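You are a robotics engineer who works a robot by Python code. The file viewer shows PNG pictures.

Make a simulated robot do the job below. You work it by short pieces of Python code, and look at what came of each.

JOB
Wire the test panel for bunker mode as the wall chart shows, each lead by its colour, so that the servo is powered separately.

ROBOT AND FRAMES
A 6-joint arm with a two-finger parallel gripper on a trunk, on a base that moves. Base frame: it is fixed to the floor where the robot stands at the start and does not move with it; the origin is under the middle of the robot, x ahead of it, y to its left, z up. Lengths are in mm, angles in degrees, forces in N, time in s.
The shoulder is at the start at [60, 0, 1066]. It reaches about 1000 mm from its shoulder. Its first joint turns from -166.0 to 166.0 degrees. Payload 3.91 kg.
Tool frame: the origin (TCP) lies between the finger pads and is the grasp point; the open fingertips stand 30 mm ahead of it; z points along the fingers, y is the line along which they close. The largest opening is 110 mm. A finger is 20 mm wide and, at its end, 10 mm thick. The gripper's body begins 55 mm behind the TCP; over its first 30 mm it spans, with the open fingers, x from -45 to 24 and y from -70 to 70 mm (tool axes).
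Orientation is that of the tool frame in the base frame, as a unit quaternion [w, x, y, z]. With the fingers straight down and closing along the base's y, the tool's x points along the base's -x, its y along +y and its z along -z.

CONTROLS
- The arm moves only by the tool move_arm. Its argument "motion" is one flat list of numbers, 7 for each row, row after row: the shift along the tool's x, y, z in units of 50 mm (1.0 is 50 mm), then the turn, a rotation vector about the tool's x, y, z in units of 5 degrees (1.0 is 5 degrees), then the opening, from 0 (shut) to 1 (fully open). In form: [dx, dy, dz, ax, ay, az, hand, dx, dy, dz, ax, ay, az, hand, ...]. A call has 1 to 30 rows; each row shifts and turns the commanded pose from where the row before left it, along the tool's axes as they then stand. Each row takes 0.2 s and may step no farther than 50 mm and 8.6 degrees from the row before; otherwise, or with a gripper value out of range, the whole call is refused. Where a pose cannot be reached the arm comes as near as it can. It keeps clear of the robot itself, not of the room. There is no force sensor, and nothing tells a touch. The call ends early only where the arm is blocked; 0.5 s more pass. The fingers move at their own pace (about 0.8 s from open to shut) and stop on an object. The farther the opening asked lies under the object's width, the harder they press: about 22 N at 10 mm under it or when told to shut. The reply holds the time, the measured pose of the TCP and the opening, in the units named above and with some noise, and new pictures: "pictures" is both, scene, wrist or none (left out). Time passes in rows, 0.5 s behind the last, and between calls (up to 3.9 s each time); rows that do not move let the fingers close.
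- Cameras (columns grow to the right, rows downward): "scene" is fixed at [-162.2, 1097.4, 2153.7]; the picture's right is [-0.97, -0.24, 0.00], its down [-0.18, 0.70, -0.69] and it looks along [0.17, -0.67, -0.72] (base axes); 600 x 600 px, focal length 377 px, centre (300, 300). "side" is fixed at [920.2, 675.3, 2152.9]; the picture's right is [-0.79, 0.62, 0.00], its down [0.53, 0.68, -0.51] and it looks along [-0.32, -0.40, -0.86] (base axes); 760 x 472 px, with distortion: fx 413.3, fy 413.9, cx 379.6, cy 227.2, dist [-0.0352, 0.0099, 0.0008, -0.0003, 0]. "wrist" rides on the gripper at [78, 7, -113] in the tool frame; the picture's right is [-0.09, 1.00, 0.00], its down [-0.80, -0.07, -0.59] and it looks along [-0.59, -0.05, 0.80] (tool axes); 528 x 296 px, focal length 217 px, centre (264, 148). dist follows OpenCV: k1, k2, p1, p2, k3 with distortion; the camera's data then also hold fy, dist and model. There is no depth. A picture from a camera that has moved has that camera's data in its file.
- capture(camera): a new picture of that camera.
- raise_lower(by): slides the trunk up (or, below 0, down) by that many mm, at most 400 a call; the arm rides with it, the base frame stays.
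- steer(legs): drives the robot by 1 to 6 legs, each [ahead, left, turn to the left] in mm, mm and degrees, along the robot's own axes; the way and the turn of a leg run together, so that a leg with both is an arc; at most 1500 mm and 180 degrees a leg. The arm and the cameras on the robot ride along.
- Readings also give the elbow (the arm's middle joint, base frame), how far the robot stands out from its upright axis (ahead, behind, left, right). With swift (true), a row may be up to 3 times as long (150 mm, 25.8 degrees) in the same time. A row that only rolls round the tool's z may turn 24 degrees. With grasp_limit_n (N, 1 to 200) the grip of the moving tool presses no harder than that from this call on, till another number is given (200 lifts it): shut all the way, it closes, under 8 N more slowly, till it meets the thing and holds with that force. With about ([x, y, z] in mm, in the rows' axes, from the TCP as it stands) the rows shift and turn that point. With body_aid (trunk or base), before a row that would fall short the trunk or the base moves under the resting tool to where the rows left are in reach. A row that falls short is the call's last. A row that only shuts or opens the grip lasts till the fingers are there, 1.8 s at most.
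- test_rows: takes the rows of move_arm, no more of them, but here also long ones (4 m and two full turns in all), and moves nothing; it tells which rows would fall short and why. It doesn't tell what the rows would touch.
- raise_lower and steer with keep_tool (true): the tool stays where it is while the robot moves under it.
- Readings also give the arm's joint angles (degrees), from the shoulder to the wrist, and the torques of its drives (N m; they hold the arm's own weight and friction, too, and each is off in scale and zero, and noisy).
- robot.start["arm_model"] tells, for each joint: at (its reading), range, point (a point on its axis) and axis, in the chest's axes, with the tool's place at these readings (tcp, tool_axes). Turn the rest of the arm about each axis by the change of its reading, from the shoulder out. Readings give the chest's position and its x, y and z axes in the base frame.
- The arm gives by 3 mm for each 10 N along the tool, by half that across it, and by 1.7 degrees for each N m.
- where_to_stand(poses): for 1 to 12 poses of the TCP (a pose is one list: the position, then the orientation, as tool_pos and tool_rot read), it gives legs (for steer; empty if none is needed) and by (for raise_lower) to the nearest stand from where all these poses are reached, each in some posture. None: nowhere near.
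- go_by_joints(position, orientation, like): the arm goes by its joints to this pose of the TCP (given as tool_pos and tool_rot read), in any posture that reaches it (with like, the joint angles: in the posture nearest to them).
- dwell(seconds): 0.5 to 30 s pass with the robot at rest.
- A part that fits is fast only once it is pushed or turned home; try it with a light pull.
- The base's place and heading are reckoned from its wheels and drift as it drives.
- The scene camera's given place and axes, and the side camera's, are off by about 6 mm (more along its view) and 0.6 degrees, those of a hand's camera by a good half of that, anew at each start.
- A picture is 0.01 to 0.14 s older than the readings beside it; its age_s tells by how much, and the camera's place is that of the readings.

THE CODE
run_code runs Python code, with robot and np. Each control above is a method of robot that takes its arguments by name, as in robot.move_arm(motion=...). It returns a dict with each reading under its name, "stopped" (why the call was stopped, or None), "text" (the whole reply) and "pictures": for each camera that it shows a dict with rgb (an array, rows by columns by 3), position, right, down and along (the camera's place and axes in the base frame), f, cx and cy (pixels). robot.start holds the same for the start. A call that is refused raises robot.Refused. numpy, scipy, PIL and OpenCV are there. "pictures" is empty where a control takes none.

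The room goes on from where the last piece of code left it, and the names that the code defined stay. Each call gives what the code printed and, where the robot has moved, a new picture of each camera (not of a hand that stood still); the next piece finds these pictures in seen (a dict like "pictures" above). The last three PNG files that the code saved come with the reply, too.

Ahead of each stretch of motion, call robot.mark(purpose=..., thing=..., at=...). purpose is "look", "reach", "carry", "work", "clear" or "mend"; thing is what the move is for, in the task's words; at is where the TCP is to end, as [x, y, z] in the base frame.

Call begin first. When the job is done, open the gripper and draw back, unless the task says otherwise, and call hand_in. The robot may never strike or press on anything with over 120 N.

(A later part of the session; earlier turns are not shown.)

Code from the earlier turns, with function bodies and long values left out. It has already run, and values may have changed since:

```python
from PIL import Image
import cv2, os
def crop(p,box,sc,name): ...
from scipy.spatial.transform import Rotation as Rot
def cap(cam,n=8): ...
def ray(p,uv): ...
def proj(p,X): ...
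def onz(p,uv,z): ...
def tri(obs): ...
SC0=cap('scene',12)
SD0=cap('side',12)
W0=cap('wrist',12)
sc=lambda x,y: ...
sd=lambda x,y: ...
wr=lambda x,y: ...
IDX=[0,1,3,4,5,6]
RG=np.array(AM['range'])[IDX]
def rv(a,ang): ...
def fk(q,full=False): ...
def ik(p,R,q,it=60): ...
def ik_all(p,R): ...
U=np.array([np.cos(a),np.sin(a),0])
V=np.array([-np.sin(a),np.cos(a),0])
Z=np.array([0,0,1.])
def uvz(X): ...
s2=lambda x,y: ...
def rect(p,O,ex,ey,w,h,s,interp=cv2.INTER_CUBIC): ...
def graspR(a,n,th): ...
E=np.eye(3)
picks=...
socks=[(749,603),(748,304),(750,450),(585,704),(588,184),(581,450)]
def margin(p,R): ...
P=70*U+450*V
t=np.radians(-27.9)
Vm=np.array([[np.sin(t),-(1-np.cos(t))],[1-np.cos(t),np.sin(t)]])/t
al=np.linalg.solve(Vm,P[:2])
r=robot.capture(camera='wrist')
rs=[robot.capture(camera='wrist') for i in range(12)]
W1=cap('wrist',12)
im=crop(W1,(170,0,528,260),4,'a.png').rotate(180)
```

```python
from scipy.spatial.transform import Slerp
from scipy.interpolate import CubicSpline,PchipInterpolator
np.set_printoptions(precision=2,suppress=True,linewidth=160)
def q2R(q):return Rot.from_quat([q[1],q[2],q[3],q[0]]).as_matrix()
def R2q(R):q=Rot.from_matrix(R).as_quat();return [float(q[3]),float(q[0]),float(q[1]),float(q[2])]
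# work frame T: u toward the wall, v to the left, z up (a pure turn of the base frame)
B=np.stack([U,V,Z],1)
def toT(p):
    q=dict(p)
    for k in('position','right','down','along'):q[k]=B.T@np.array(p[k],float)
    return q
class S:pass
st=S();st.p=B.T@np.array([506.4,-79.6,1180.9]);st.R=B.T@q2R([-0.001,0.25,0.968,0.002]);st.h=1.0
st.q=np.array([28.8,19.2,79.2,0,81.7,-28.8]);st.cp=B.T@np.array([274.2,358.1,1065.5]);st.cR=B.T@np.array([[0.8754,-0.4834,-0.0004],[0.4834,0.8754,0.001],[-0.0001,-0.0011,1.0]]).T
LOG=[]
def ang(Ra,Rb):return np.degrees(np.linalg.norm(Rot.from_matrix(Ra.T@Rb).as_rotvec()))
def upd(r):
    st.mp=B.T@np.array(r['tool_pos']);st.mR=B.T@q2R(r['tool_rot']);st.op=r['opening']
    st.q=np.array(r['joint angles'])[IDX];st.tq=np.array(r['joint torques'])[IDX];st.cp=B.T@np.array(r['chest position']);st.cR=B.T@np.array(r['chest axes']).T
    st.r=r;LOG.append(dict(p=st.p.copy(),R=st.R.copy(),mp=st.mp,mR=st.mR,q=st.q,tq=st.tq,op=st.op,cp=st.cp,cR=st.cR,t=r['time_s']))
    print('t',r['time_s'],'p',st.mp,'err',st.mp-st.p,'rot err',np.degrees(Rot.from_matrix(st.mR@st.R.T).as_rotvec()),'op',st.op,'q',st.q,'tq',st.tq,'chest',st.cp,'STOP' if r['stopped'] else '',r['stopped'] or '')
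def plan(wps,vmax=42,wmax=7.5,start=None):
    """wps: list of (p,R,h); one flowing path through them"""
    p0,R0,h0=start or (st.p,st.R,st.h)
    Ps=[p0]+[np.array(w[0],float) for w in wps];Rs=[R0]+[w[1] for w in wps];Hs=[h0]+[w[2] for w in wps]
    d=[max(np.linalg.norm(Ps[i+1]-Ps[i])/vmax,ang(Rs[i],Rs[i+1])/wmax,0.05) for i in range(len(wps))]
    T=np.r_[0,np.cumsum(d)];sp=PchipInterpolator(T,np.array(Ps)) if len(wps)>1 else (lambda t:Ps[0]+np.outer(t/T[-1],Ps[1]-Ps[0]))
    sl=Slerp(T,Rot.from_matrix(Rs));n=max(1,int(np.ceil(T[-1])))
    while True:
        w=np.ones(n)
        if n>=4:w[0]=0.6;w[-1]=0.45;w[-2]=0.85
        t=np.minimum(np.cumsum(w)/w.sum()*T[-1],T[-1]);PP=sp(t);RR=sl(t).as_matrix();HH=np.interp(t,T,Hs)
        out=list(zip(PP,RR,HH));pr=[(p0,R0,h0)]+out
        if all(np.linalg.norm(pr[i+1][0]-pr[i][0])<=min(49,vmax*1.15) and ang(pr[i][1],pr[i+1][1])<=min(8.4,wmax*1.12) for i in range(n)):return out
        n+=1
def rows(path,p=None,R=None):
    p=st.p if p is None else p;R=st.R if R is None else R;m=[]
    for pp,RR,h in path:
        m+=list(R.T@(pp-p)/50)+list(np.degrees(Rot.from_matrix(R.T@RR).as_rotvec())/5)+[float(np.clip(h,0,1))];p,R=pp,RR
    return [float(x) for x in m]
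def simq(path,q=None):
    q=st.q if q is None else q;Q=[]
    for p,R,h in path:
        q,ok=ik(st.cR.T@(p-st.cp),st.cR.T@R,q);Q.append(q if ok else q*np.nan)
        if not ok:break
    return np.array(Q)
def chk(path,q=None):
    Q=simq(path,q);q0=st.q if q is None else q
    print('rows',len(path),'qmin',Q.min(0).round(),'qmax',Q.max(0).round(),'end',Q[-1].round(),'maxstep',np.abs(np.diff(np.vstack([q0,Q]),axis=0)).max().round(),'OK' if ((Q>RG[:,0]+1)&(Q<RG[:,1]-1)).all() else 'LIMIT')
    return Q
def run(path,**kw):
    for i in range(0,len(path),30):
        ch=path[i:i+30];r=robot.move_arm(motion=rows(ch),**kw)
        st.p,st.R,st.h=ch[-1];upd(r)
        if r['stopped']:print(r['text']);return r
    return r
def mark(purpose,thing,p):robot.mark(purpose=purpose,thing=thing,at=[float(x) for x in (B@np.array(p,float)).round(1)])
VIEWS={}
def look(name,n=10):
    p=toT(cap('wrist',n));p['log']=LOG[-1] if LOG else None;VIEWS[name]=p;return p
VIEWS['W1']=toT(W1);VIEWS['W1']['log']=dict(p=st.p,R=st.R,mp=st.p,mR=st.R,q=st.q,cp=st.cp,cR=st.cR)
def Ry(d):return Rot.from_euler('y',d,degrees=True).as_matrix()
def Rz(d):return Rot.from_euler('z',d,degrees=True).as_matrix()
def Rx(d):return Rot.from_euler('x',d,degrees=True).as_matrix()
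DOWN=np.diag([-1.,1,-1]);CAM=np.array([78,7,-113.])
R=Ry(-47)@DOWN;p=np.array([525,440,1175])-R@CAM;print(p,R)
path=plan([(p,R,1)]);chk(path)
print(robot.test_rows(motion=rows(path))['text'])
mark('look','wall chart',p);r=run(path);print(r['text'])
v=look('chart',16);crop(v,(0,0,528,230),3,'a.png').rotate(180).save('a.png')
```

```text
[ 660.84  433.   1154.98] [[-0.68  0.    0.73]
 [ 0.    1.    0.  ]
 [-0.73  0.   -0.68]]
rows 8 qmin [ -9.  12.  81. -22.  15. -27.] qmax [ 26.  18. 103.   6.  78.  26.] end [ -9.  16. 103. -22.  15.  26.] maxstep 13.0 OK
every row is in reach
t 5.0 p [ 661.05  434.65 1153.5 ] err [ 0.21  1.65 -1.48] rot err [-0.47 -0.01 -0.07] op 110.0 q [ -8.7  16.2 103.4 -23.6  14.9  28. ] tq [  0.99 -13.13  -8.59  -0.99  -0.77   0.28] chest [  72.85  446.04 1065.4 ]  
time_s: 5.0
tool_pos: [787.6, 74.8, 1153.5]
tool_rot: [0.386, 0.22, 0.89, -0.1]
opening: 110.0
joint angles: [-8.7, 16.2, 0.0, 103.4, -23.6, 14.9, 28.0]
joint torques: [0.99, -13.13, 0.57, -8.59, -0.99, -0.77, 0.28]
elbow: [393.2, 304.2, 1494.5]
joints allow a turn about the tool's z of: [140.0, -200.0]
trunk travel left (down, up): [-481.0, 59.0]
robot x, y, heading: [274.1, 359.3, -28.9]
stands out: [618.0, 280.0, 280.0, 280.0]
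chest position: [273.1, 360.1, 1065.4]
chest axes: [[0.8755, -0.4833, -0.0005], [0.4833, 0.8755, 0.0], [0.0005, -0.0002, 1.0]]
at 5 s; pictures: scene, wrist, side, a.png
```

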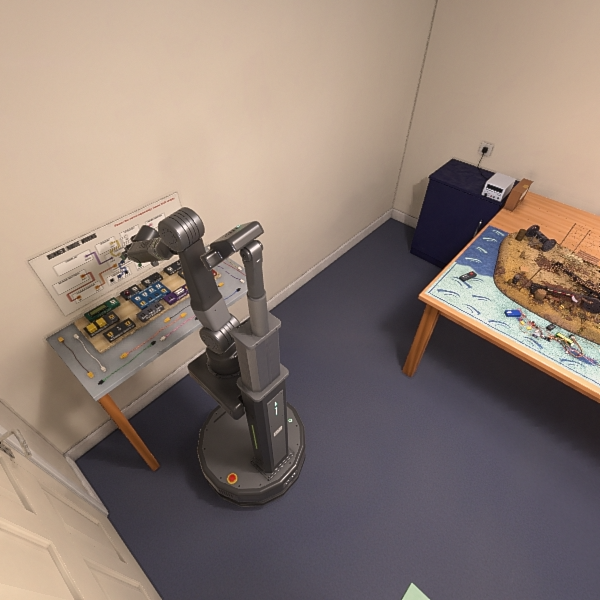

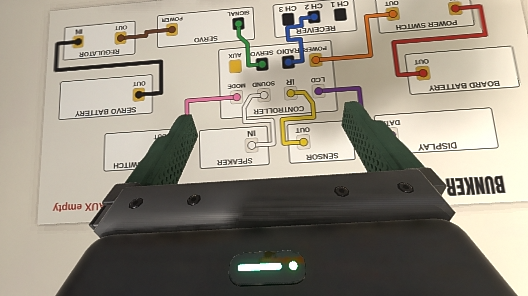

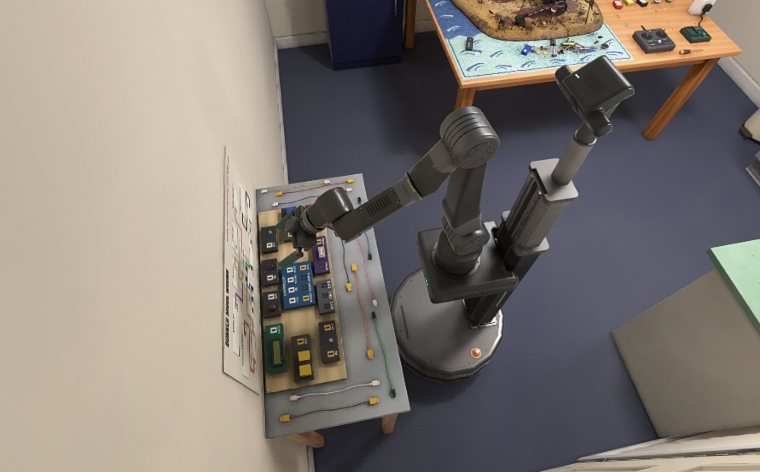

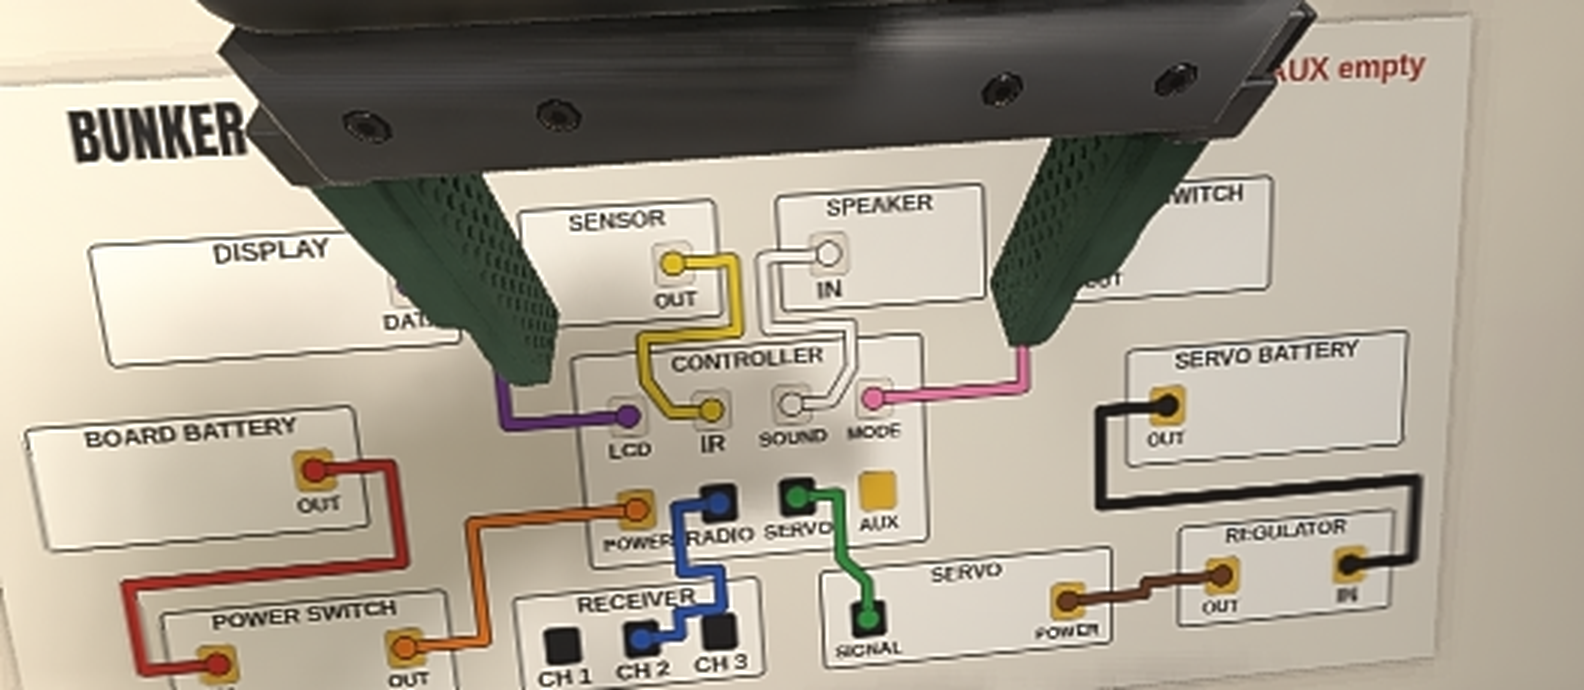

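```python
np.set_printoptions(precision=4,suppress=True,linewidth=160)
def camR(p):return np.stack([p['right'],p['down'],p['along']],1)
W0T=toT(W0);W0T['log']=dict(mp=B.T@np.array(robot.start['tool_pos']),mR=B.T@q2R(robot.start['tool_rot']))
for v in(W0T,VIEWS['W1'],VIEWS['chart'],dict(toT(seen['wrist']),log=LOG[-1]) ):
    l=v['log'];print(l['mR'].T@(v['position']-l['mp']),np.degrees(Rot.from_matrix(l['mR'].T@camR(v)).as_rotvec()),v['position'])
v=toT(robot.capture(camera='wrist')['pictures']['wrist']);print(v['position'])
print(os.listdir('.'))
```

```text
[  78.7       6.8274 -113.6866] [-27.4039 -30.1653  91.3884] [ 423.52    -76.0636 1294.5   ]
[  77.7919    7.3458 -113.3478] [-27.6103 -30.2923  91.4133] [ 407.4699  175.0094 1294.5   ]
[  78.6933    7.2941 -112.0773] [-27.7446 -30.1327  91.5751] [ 525.422   442.2673 1172.3   ]
[  78.6933    7.2941 -112.0773] [-27.7446 -30.1327  91.5751] [ 525.422   442.2673 1172.3   ]
[ 525.422   442.2673 1172.3   ]
['now.json', '.link', '.new', 'a.png', '.mark', 'c.png', '.shown', 'printed.txt', 'pics', 'b.png']
at 5 s; pictures: none, as the robot has not moved
```

```python
print(camR(W0T)[2],camR(VIEWS['W1'])[2])
c=VIEWS['chart'];w1=VIEWS['W1']
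ch=lambda x,y:(528-x/3,230-y/3)
f1=lambda x,y:(528-x/4,260-y/4)
# chart points seen in both wrist views
print(tri([(c,ch(505,424)),(w1,f1(135,107))]))
print(tri([(c,ch(472,522)),(w1,f1(165,190))]))
print(tri([(c,ch(486,641)),(w1,f1(250,277))]))
print(tri([(c,ch(404,561)),(w1,f1(127,220))]))
print(tri([(c,ch(404,648)),(w1,f1(175,281))]))
# panel points in both earlier wrist views
print('blk',tri([(W0T,wr(563,379)),(w1,f1(1035,817))]))
print('blk2',tri([(W0T,wr(980,564)),(w1,f1(355,888))]))
print('corner',tri([(W0T,wr(443,430)),(w1,f1(1112,706))]))
print('reg in',tri([(W0T,wr(474,529)),(w1,f1(1036,624))]))
print('sb',tri([(W0T,wr(518,684)),(w1,f1(858,494))]))
print('table far',tri([(W0T,wr(86,668)),(w1,f1(1238,342))]))
print('sens',onz(w1,f1(813,392),905),onz(w1,f1(813,392),915),onz(w1,f1(291,428),905))
```

```text
[-0.001   0.5929 -0.8052] [ 0.0014  0.5933 -0.8049]
(array([ 815.9715,  560.9416, 1066.1838]), [0.5307434509034228, 0.5307434509038115])
(array([ 812.5116,  579.0656, 1023.4638]), [0.0820578251349484, 0.08205782513480438])
(array([810.9551, 578.448 , 966.6613]), [0.44355828549290205, 0.44355828549302434])
(array([ 814.7033,  612.2225, 1006.2268]), [0.11136593959279951, 0.11136593959233018])
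(array([807.0874, 612.7078, 970.24  ]), [0.7714018730706814, 0.7714018730708572])
blk (array([508.1463, 174.6407, 871.8017]), [0.06156947083850998, 0.0615694708386033])
blk2 (array([508.2627, 475.0349, 871.931 ]), [2.217445906980625, 2.2174459069807595])
corner (array([555.0626, 132.1902, 875.2186]), [0.17706693351784325, 0.17706693351773994])
reg in (array([589.3776, 166.0133, 902.5935]), [0.2210122596706516, 0.22101225967068344])
sb (array([672.8354, 254.167 , 904.1916]), [1.3150839158840242, 1.3150839158840677])
table far (array([787.4727,  14.3923, 875.2101]), [0.754300949196922, 0.7543009491967444])
sens [748.8404 282.5604 905.    ] [740.076  279.7991 915.    ] [753.5957 576.3131 905.    ]
at 5 s; pictures: none, as the robot has not moved
```

```python
np.set_printoptions(precision=2,suppress=True,linewidth=160)
SD=toT(cap('side',10));SC=toT(cap('scene',10))
def gam(a,g=0.6):return (255*(a/255.)**g).astype(np.uint8)
a=crop(gam(SD['rgb']),(265,175,385,275),8,'a.png')
b=crop(gam(SD0['rgb']),(280,20,380,130),8,'b.png')
c=crop(gam(SC0['rgb']),(215,150,295,235),10,'c.png')
```

```text
at 5 s; pictures: a.png, b.png, c.png
```

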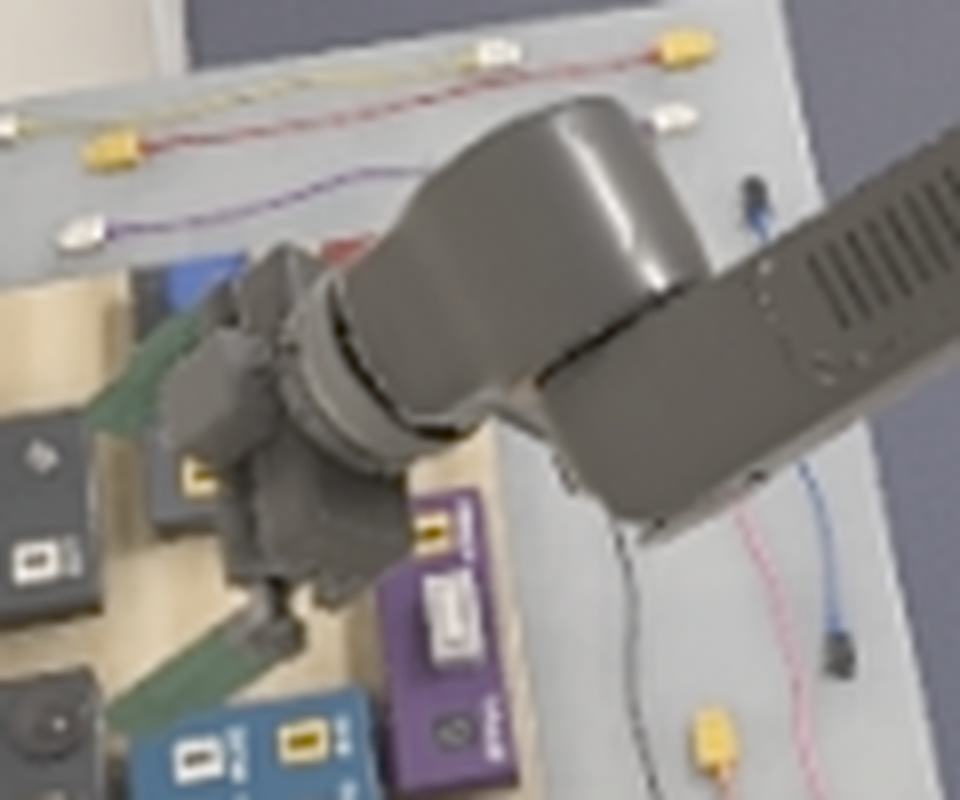

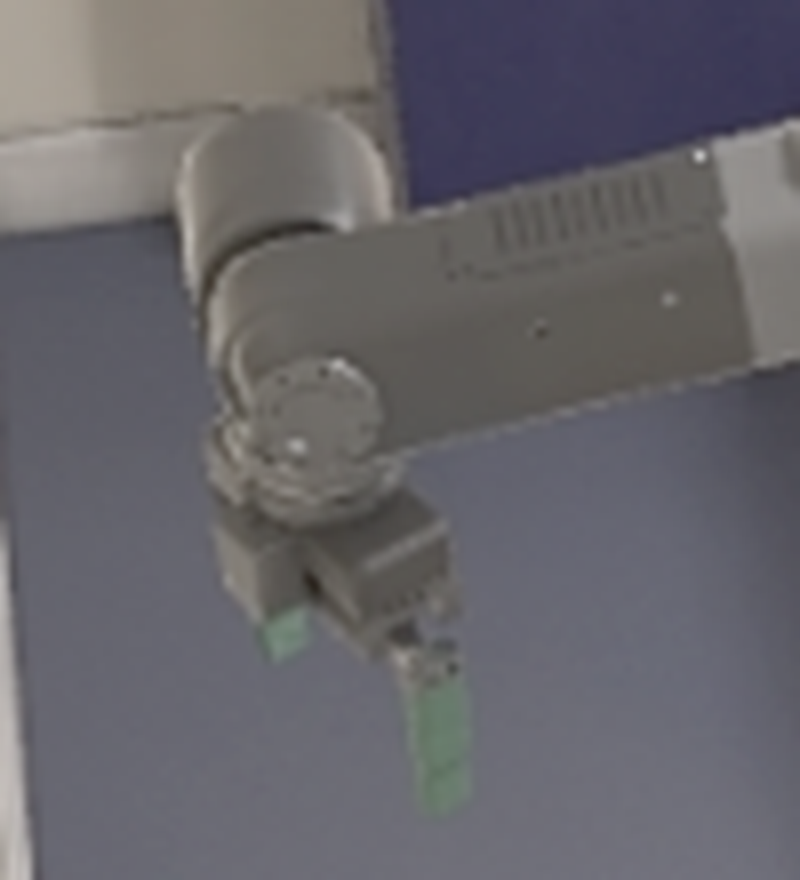

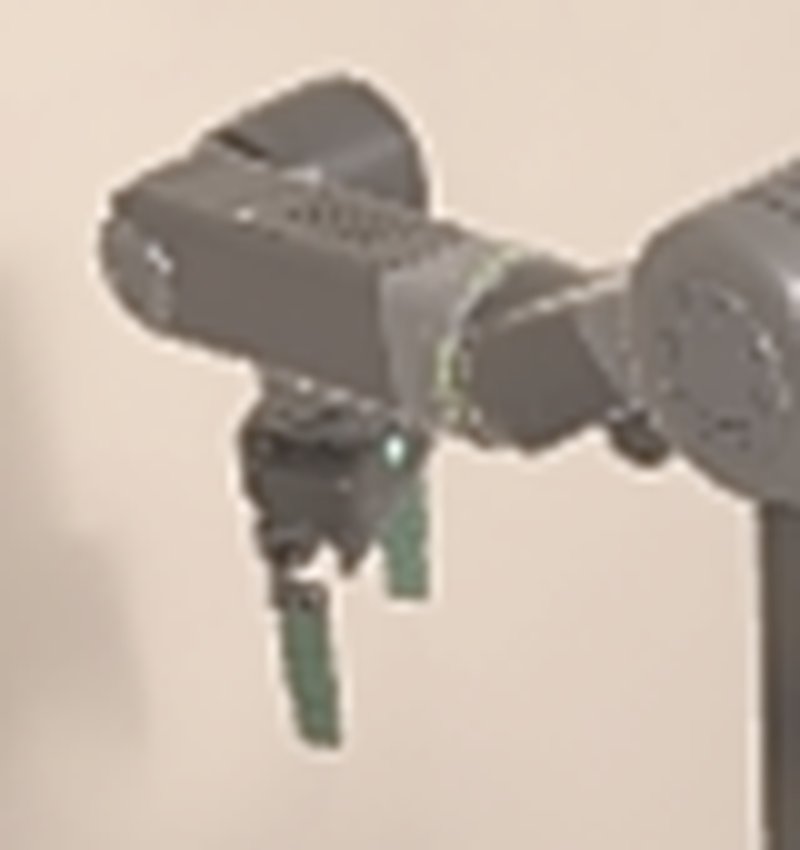

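```python
print((proj(SD,[VIEWS['chart']['position']])-[265,175])*8,(proj(toT(SD0),[W0T['position']])-[280,20])*8,(proj(toT(SC0),[W0T['position']])-[215,150])*10)
Rg=graspR([0,-1,0],[0,0,1],45)
p=np.array([610,385,1010.])
path=plan([(np.array([625,420,1120.]),Slerp([0,1],Rot.from_matrix([st.R,Rg]))(0.55).as_matrix(),1),(p,Rg,1)]);Q=chk(path);print(Q.round())
print(robot.test_rows(motion=rows(path))['text'])
```

```text
[[532.56 452.61]] [[483.71 381.58]] [[490.44 458.07]]
rows 17 qmin [-16.  16.  90. -48.  20. -45.] qmax [ -9.  41. 101. -11.  66.  16.] end [-16.  41.  97. -48.  66. -45.] maxstep 12.0 OK
[[ -9.  16. 101. -16.  20.  16.]
 [ -9.  16.  98. -12.  27.   7.]
 [ -9.  17.  96. -11.  33.  -0.]
 [ -9.  17.  95. -11.  38.  -6.]
 [-10.  18.  93. -12.  43. -11.]
 [-10.  19.  92. -14.  48. -16.]
 [-11.  21.  91. -16.  52. -20.]
 [-12.  22.  90. -18.  55. -24.]
 [-12.  23.  90. -21.  59. -28.]
 [-13.  25.  90. -23.  62. -31.]
 [-14.  27.  90. -27.  64. -34.]
 [-15.  29.  91. -30.  65. -37.]
 [-15.  31.  92. -34.  66. -40.]
 [-16.  34.  93. -38.  66. -42.]
 [-16.  37.  95. -42.  66. -43.]
 [-16.  39.  96. -46.  66. -44.]
 [-16.  41.  97. -48.  66. -45.]]
every row is in reach
at 5 s; pictures: scene, wrist, side
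```

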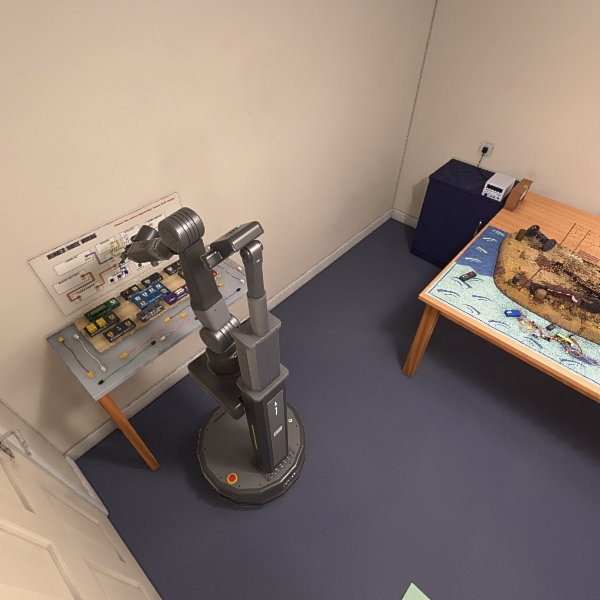

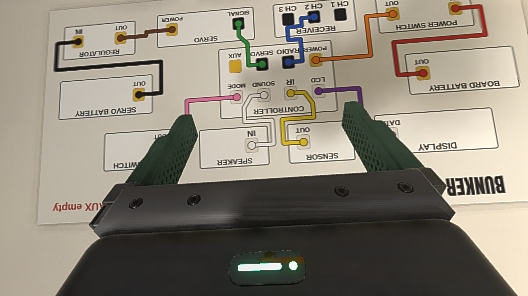

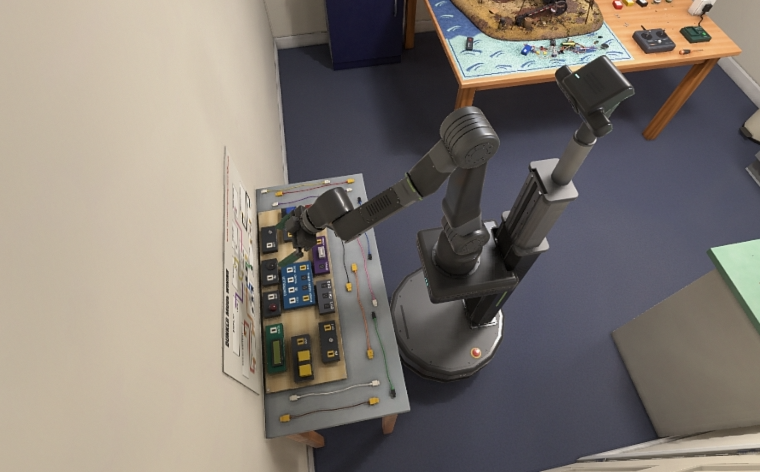

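```python
p=np.array([600,310,985.])
path=plan([(np.array([620,390,1100.]),Slerp([0,1],Rot.from_matrix([st.R,Rg]))(0.55).as_matrix(),1),(p,Rg,1)]);Q=chk(path)
mark('reach','black lead',p);r=run(path)
v=look('o1',16);crop(v,(100,0,460,200),4,'a.png')
```

```text
rows 17 qmin [ -9.  16.  93. -56.  20. -44.] qmax [ -7.  42. 102. -10.  59.  16.] end [ -7.  42. 102. -56.  58. -44.] maxstep 12.0 OK
t 9.3 p [601.07 311.57 985.5 ] err [1.07 1.57 0.5 ] rot err [-0.11  0.19  0.18] op 110.0 q [ -6.8  41.8 102.1 -56.1  58.  -43.8] tq [  0.94 -20.74  -5.05  -0.8    0.51   0.23] chest [  75.    446.04 1066.3 ]
at 9 s; pictures: scene, wrist, side, a.png
```

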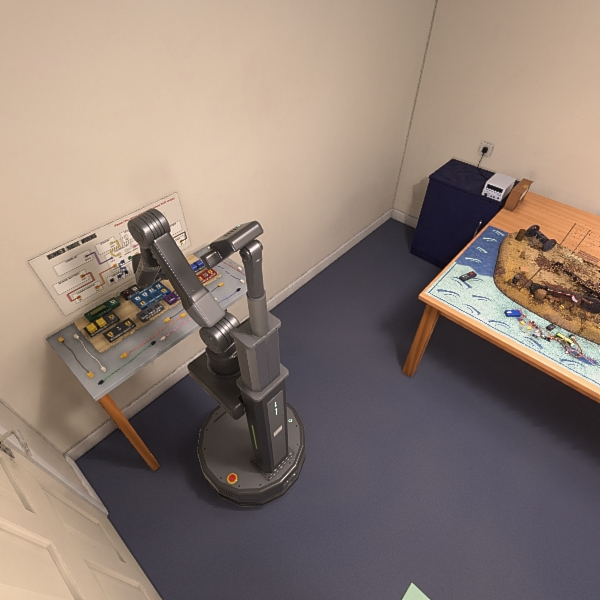

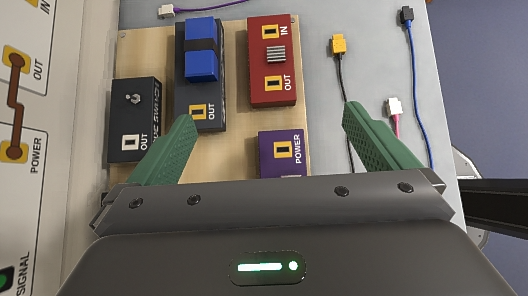

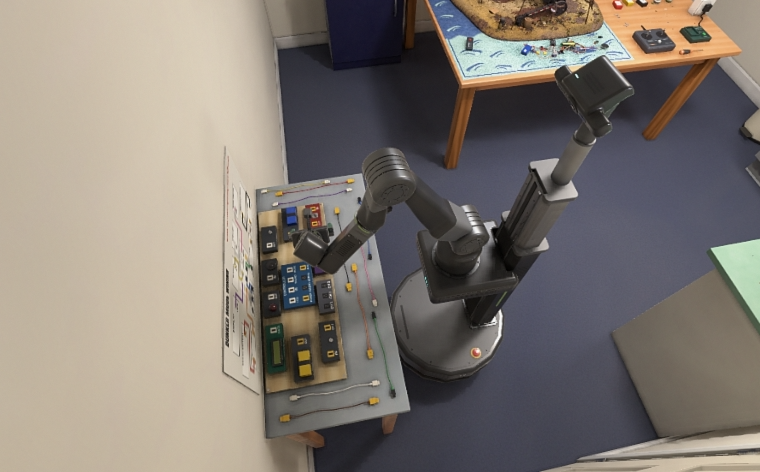

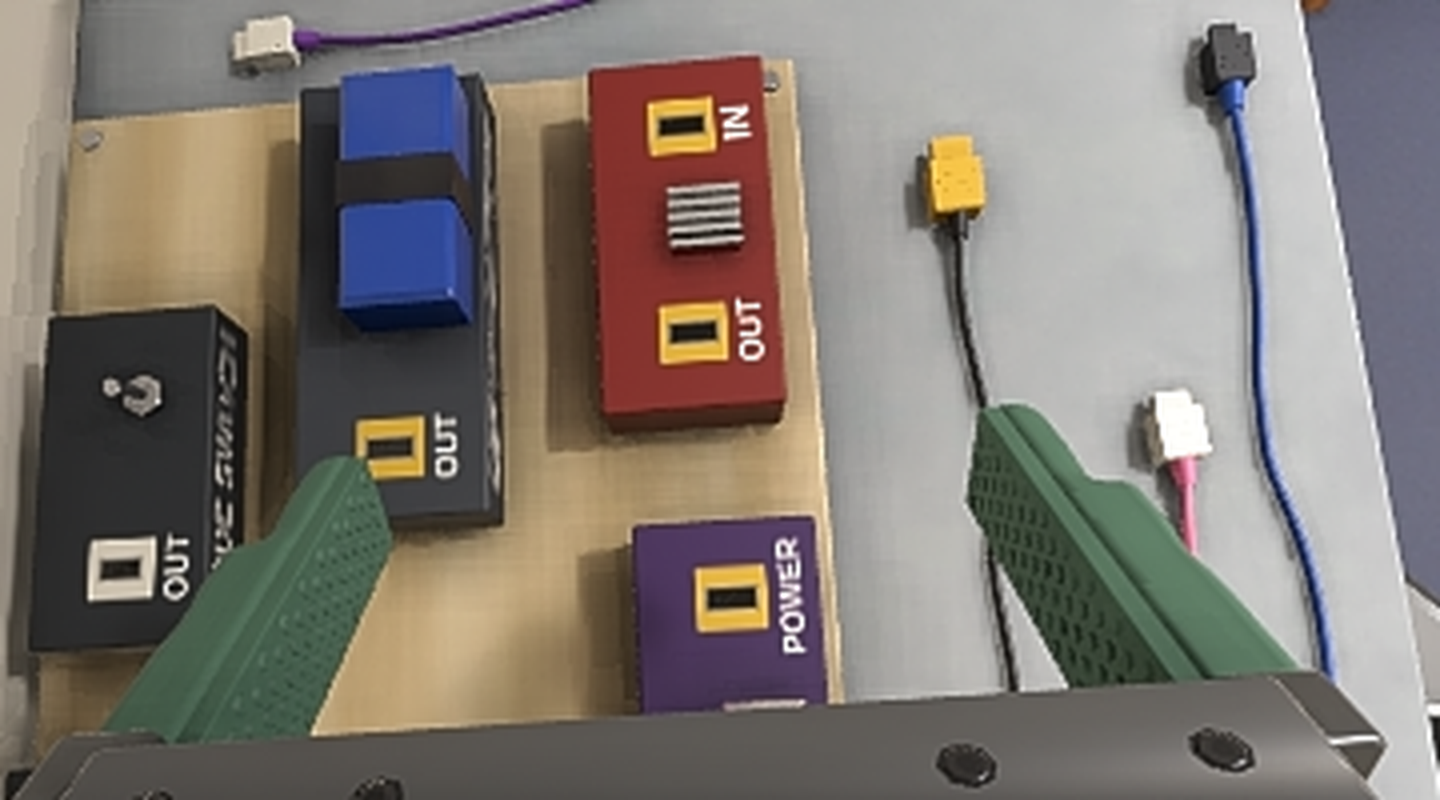

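```python
from PIL import ImageDraw
o1=VIEWS['o1'];g1=lambda x,y:(100+x/4,y/4)
for nm,a_,b_ in[('regin',(681,125),(1036,624)),('regout',(693,332),(907,635)),('power',(731,598),(751,660)),('sb',(390,447),(858,494)),('mode',(121,569),(813,392)),('board corner',(793,61),(1112,706)),('screw',(770,81),(1096,691)),('screw2',(89,140),(1055,360)),('plug',(955,185),(1033,818)),('pink',(1177,430),(843,981))]:
    print(nm,tri([(o1,g1(*a_)),(w1,f1(*b_))]))
def top(v,c,z,w=60,h=60,s=12,grid=10,g=1.0):
    """top view at height z round c=(u,v): u up, v to the left"""
    im=rect(v,[c[0]+h/2,c[1]+w/2,z],np.array([0,-1.,0]),np.array([-1.,0,0]),w,h,s)
    im=Image.fromarray(gam(im,g));d=ImageDraw.Draw(im)
    for vv in np.arange(np.ceil((c[1]-w/2)/grid)*grid,c[1]+w/2,grid):
        x=(c[1]+w/2-vv)*s;d.line([x,0,x,10],fill='red');d.text((x+2,10),'%d'%vv,fill='red')
        for uu in np.arange(np.ceil((c[0]-h/2)/grid)*grid,c[0]+h/2,grid):
            y=(c[0]+h/2-uu)*s;d.line([x-2,y,x+2,y],fill='cyan');d.line([x,y-2,x,y+2],fill='cyan')
    for uu in np.arange(np.ceil((c[0]-h/2)/grid)*grid,c[0]+h/2,grid):
        y=(c[0]+h/2-uu)*s;d.line([0,y,10,y],fill='red');d.text((12,y-5),'%d'%uu,fill='red')
    return im
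def sheet(ims,name='a.png',cols=None):
    cols=cols or len(ims);w=max(i.width for i in ims);h=max(i.height for i in ims);n=-(-len(ims)//cols)
    o=Image.new('RGB',(w*cols,h*n))
    for k,i in enumerate(ims):o.paste(i,((k%cols)*w,(k//cols)*h))
    o.save(name)
sheet([top(o1,(508,175),877,50,40),top(o1,(589,227),903,50,40),top(o1,(748,283),903,50,40),top(o1,(450,262),877,50,40)],cols=2)
```

```text
regin (array([592.11, 166.27, 895.66]), [0.7737008088006972, 0.7737008088006792])
regout (array([592.6 , 229.85, 897.01]), [0.6180719213159571, 0.618071921315756])
power (array([587.26, 304.22, 898.49]), [0.3149785784852505, 0.314978578485236])
sb (array([677.58, 256.09, 897.84]), [1.1008860443625716, 1.1008860443627768])
mode (array([753.42, 284.79, 897.53]), [1.5387411086854175, 1.53874110868565])
board corner (array([554.95, 132.25, 874.34]), [0.2643387904391768, 0.2643387904390958])
screw (array([562.85, 139.24, 875.45]), [0.3612310829759751, 0.36123108297610157])
screw2 (array([784.92, 136.17, 874.46]), [0.9875166472462406, 0.987516647246405])
plug (array([508.16, 175.87, 869.34]), [0.3945323440364196, 0.39453234403645])
pink (array([452.85, 260.12, 869.8 ]), [0.5542030209513669, 0.554203020951309])
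at 9 s; pictures: a.png
```

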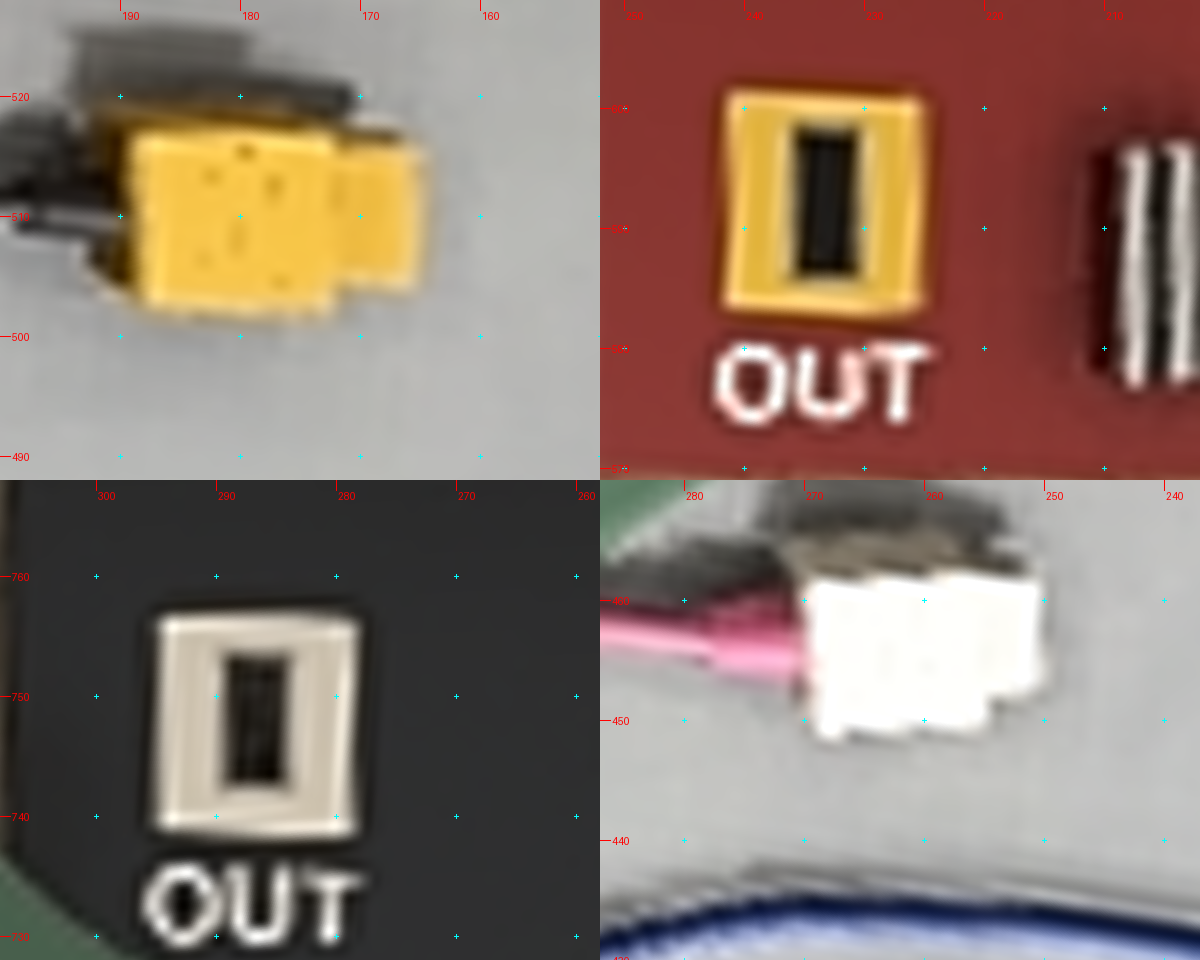

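```python
# nominal hand-eye: mean of the reported ones
def nomHE():
    T=[];Rr=[]
    for v in list(VIEWS.values())+[W0T]:
        l=v['log'];T.append(l['mR'].T@(v['position']-l['mp']));Rr.append(l['mR'].T@camR(v))
    return np.mean(T,0),Rot.from_matrix(Rr).mean().as_matrix()
hp,hR=nomHE();print(hp,hR)
def mkcam(v,p,R):return dict(rgb=v['rgb'],f=v['f'],cx=v['cx'],cy=v['cy'],position=p,right=R[:,0],down=R[:,1],along=R[:,2])
tc=mkcam(VIEWS['chart'],hp,hR)
def gridcrop(v,box,s,g=1.0,step=10):
    im=Image.fromarray(gam(v['rgb'],g)).crop(box);im=im.resize((im.width*s,im.height*s),Image.BICUBIC);d=ImageDraw.Draw(im)
    for x in range(-(-box[0]//step)*step,box[2],step):
        d.text(((x-box[0])*s+2,0),str(x),fill='red')
        for y in range(-(-box[1]//step)*step,box[3],step):
            X,Y=(x-box[0])*s,(y-box[1])*s;d.line([X-2,Y,X+2,Y],fill='cyan');d.line([X,Y-2,X,Y+2],fill='cyan')
    for y in range(-(-box[1]//step)*step,box[3],step):d.text((0,(y-box[1])*s-5),str(y),fill='red')
    return im
ims=[]
for yy,vv in((55,VIEWS['o1']),(-55,VIEWS['W1'])):
    t_=mkcam(vv,hp,hR)
    im=Image.fromarray(gam(rect(t_,[25,yy,-50],np.array([0,0,1.]),np.array([-1.,0,0]),100,50,10),0.7));d=ImageDraw.Draw(im)
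    for z in range(-50,50,10):
        d.text(((z+50)*10,0),str(z),fill='red')
        for x in range(-20,30,10):X,Y=(z+50)*10,(25-x)*10;d.line([X-3,Y,X+3,Y],fill='cyan');d.line([X,Y-3,X,Y+3],fill='cyan')
    ims.append(im)
sheet(ims,cols=1)
sheet([gridcrop(VIEWS['W1'],(120,100,210,190),8,0.7),gridcrop(VIEWS['o1'],(330,90,420,180),8,0.7)],'b.png')
```

```text
[  78.61    6.9  -112.95] [[-0.09 -0.8  -0.59]
 [ 1.   -0.07 -0.05]
 [ 0.   -0.6   0.8 ]]
at 9 s; pictures: a.png, b.png
```

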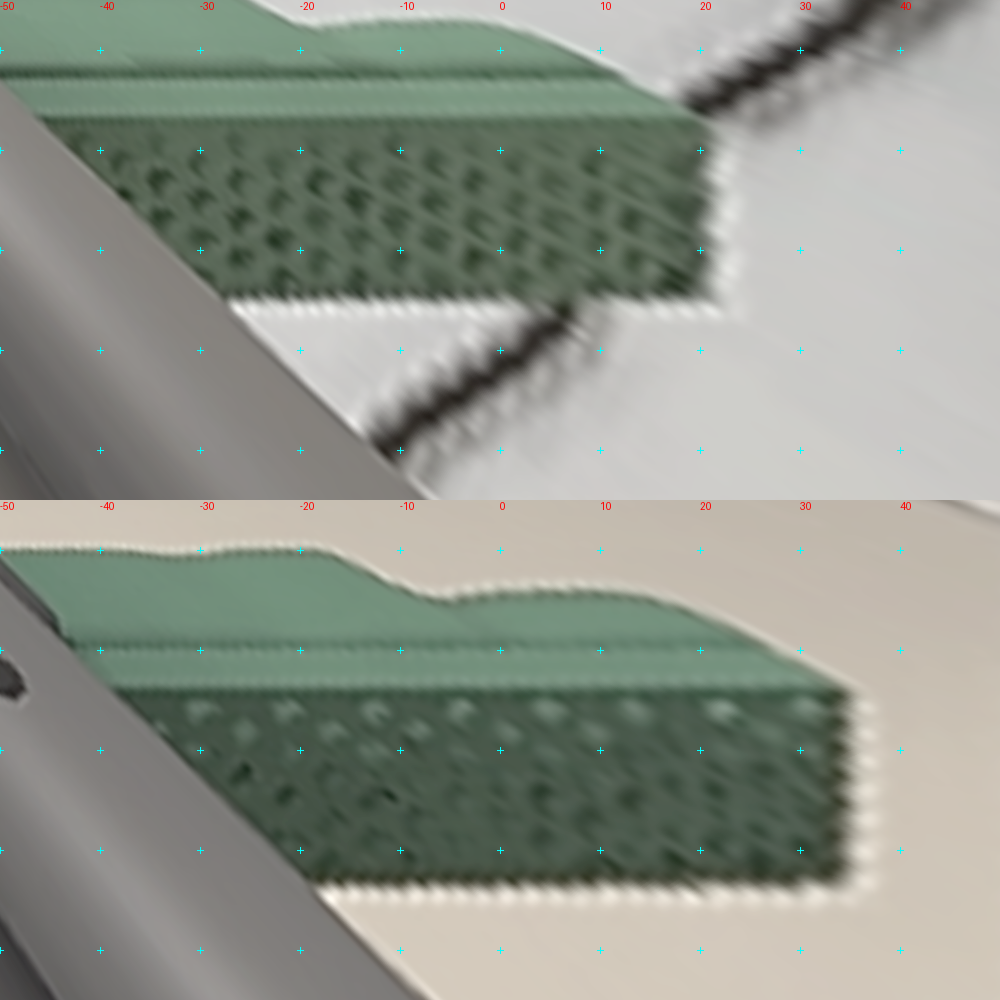

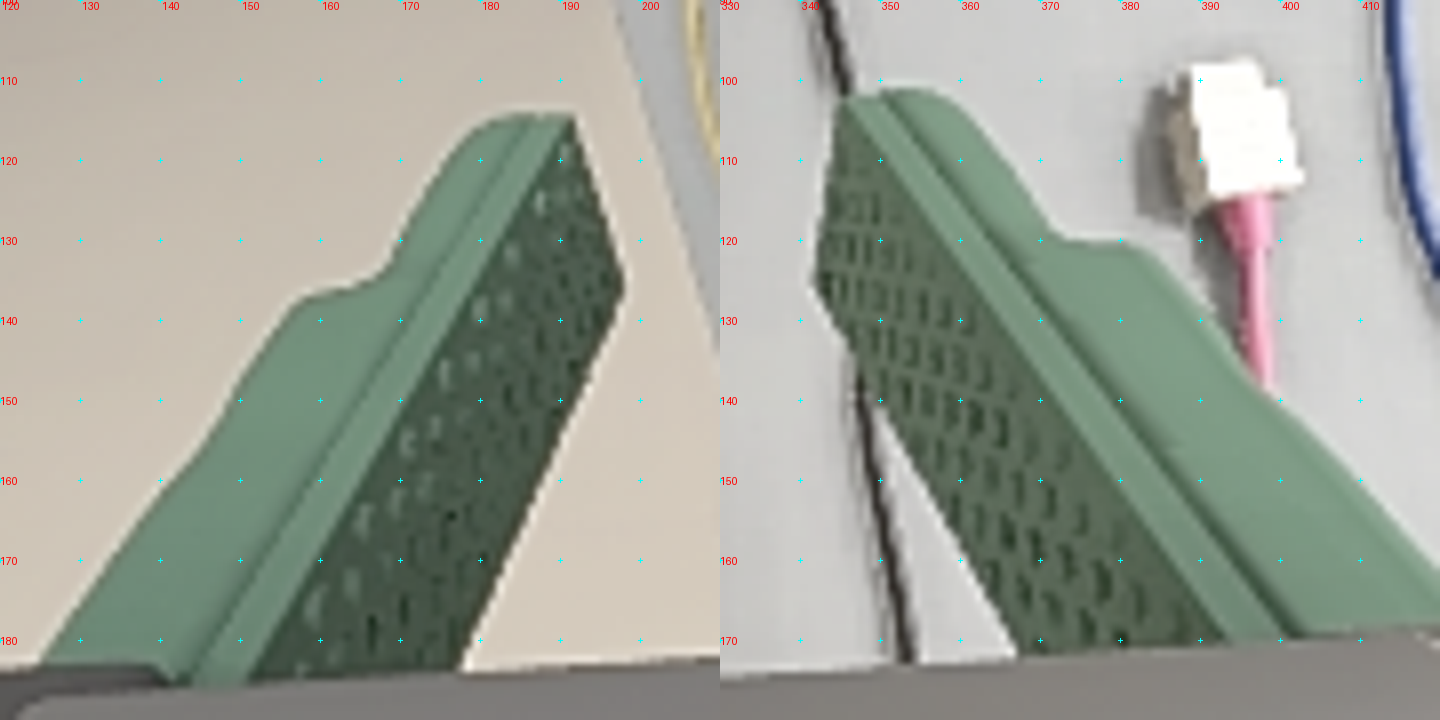

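```python
from scipy.optimize import least_squares
from scipy.ndimage import gaussian_filter1d,map_coordinates
def samp(v,uv,img=None):
    img=v['rgb'].astype(np.float32) if img is None else img
    return cv2.remap(img,(uv[...,0]-0.5).astype(np.float32),(uv[...,1]-0.5).astype(np.float32),cv2.INTER_CUBIC)
def edge2d(v,a,b,r=2.5,n=6):
    """sub-pixel points of the edge near the segment a-b"""
    a=np.array(a,float);b=np.array(b,float);t=(b-a)/np.linalg.norm(b-a);nn=np.array([-t[1],t[0]]);s=np.arange(-r,r+.01,.1);out=[]
    for k in range(n):
        l=np.linspace(k/n,(k+1)/n,12);P=a+l[:,None]*(b-a)
        I=samp(v,P[:,None,:]+s[None,:,None]*nn).mean(0);g=np.linalg.norm(np.gradient(gaussian_filter1d(I,3,axis=0),axis=0),axis=1)
        g2=np.clip(g-0.6*g.max(),0,None);i=np.argmax(g);g2[np.abs(s-s[i])>1.0]=0
        out.append(P.mean(0)+nn*(g2@s)/g2.sum())
    return np.array(out)
FE=[] # (pixel, point on line, direction) in the tool frame; w= half width, L= tip z
cv_,ov=VIEWS['W1'],VIEWS['o1']
for vv,sg,kind,a_,b_ in[(cv_,-1,'top',(190,117.5),(153,181.5)),(cv_,-1,'bot',(197,139.5),(179,181)),(cv_,-1,'end',(192.3,116.5),(197.7,134.3)),(ov,1,'top',(346,104.2),(391.5,167)),(ov,1,'bot',(354.5,149),(366,169.5)),(ov,1,'end',(344.3,104.5),(341.5,123))]:
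    for px in edge2d(vv,a_,b_,2,4):FE.append((px,sg*55.,kind))
SOCK=dict(disp=(753,581),sens=(753,473),spk=(753,406),mode=(753.4,284.8),lcd=(689,497),ir=(689,461),sound=(689,425),cmode=(689,389),cpow=(646,497),radio=(646,461),cservo=(646,425),aux=(646,389),bb=(676,631),sb=(677.6,256),swin=(592,684),swout=(592,604),ch1=(587,535),ch2=(587,499),ch3=(587,464),sig=(587,396),spow=(587.3,304.2),rout=(592.6,229.9),rin=(592.1,166.3))
SOCK={k:np.array([*x,897.5]) for k,x in SOCK.items()}
YAW=-0.8
def sockfit(v,c,hu=9.3,hv=8.3,r=2.5,show=False):
    c=np.array(c,float);eu=Rz(YAW)[:,0];ev=Rz(YAW)[:,1];s=np.arange(-r,r+.01,.1);sz=[0,0]
    for it in range(3):
        for k,(e,t,h,ht) in enumerate(((eu,ev,hu,hv),(ev,eu,hv,hu))):
            pos=[]
            for sg in(1,-1):
                l=np.linspace(-ht+2,ht-2,25);X=c+l[:,None,None]*t+(sg*h+s)[None,:,None]*e
                I=samp(v,proj(v,X.reshape(-1,3)).reshape(25,-1,2)).mean(0);g=np.linalg.norm(np.gradient(gaussian_filter1d(I,3,axis=0),axis=0),axis=1)
                g2=np.clip(g-0.6*g.max(),0,None);i=np.argmax(g);g2[np.abs(s-s[i])>1.2]=0
                pos.append(sg*h+(g2@s)/g2.sum())
            c=c+e*np.mean(pos);sz[k]=pos[0]-pos[1]
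    return c,sz
VIEWS['W0']=W0T
def allsock(v,names,w=30,s=6,name='a.png',cols=8):
    ims=[]
    for k in names:
        im=top(v,SOCK[k][:2],SOCK[k][2],w,w,s,grid=1000,g=0.7);d=ImageDraw.Draw(im);m=w*s/2;d.line([m-6,m,m+6,m],fill='red');d.line([m,m-6,m,m+6],fill='red');d.text((2,2),k,fill='cyan');ims.append(im)
    sheet(ims,name,min(cols,len(ims)))
Image.fromarray(rect(w1,[810,760,897.5],np.array([0,-1.,0]),np.array([-1.,0,0]),680,280,2.2)).save('b.png')
allsock(w1,list(SOCK))
for k in['rin','rout','spow','mode']:print(k,sockfit(o1,SOCK[k]),sockfit(w1,SOCK[k]))
```

```text
rin (array([591.51, 168.67, 897.5 ]), [np.float64(18.716382985067128), np.float64(16.555425482480423)]) (array([591.68, 165.96, 897.5 ]), [np.float64(18.644692992559804), np.float64(16.43305351242868)])
rout (array([591.92, 230.7 , 897.5 ]), [np.float64(18.54756605691751), np.float64(16.55867281449437)]) (array([592.29, 229.06, 897.5 ]), [np.float64(18.711707427668763), np.float64(16.132011813287164)])
spow (array([586.82, 304.38, 897.5 ]), [np.float64(18.58526660343287), np.float64(16.79430220858037)]) (array([587.09, 303.9 , 897.5 ]), [np.float64(18.785583099590603), np.float64(17.221758974970854)])
mode (array([751.41, 285.5 , 897.5 ]), [np.float64(18.90169445220699), np.float64(16.591326395475875)]) (array([755.3, 284.3, 897.5]), [np.float64(18.86058138248054), np.float64(16.801123129793474)])
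at 9 s; pictures: b.png, a.png
```

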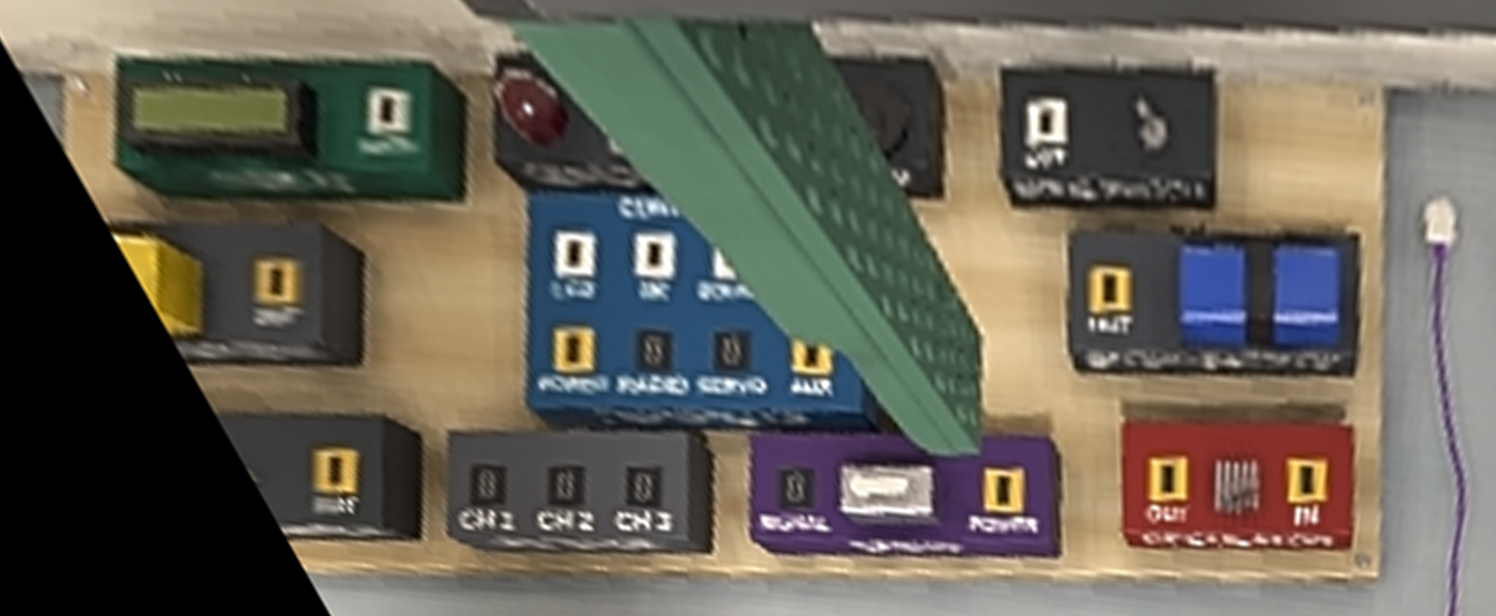

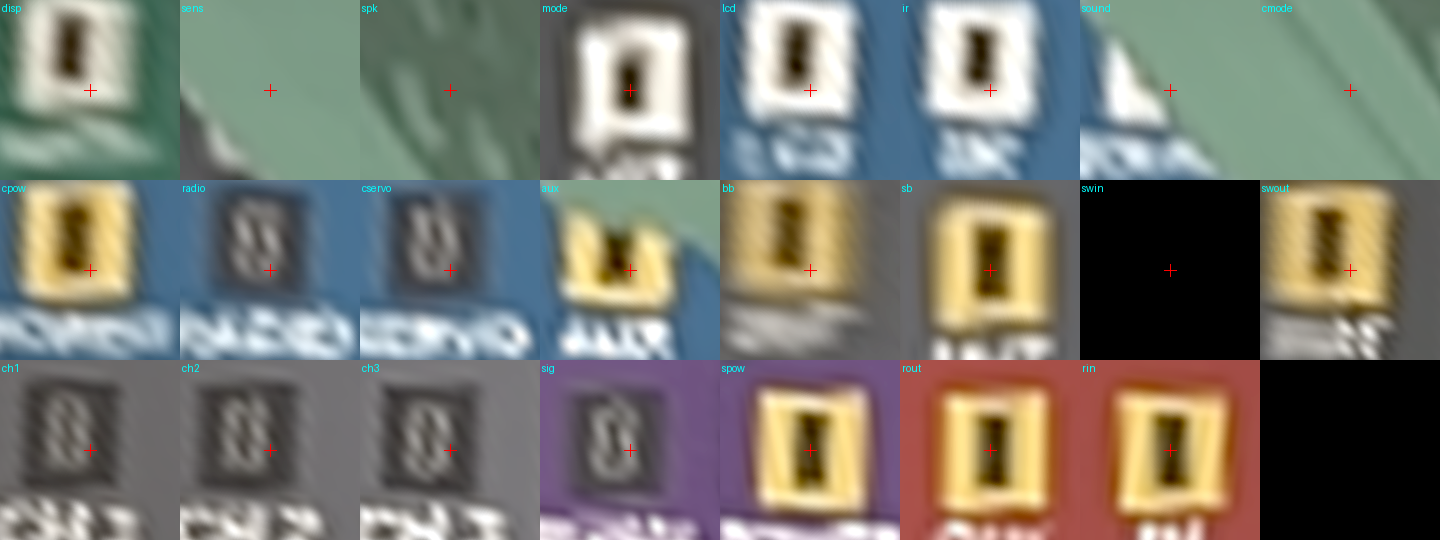

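```python
p=np.array([508,208,935.])
path=plan([(np.array([545,255,970.]),Rg,0.6),(p,Rg,40/110)]);Q=chk(path)
mark('reach','black lead',p);r=run(path)
v=look('k1',16);crop(v,(60,0,420,200),4,'a.png')
```

```text
rows 5 qmin [ -4.  40. 106. -83.  44. -42.] qmax [ 12.  43. 118. -59.  56. -27.] end [ 12.  43. 118. -83.  44. -27.] maxstep 8.0 OK
t 10.8 p [507.89 209.74 936.3 ] err [-0.11  1.74  1.3 ] rot err [-0.25  0.15  0.19] op 39.6 q [ 11.4  42.6 118.5 -83.2  44.3 -27. ] tq [  0.76 -19.33  -3.16  -0.36   0.68   0.18] chest [  74.79  445.59 1066.3 ]
at 11 s; pictures: scene, wrist, side, a.png
```

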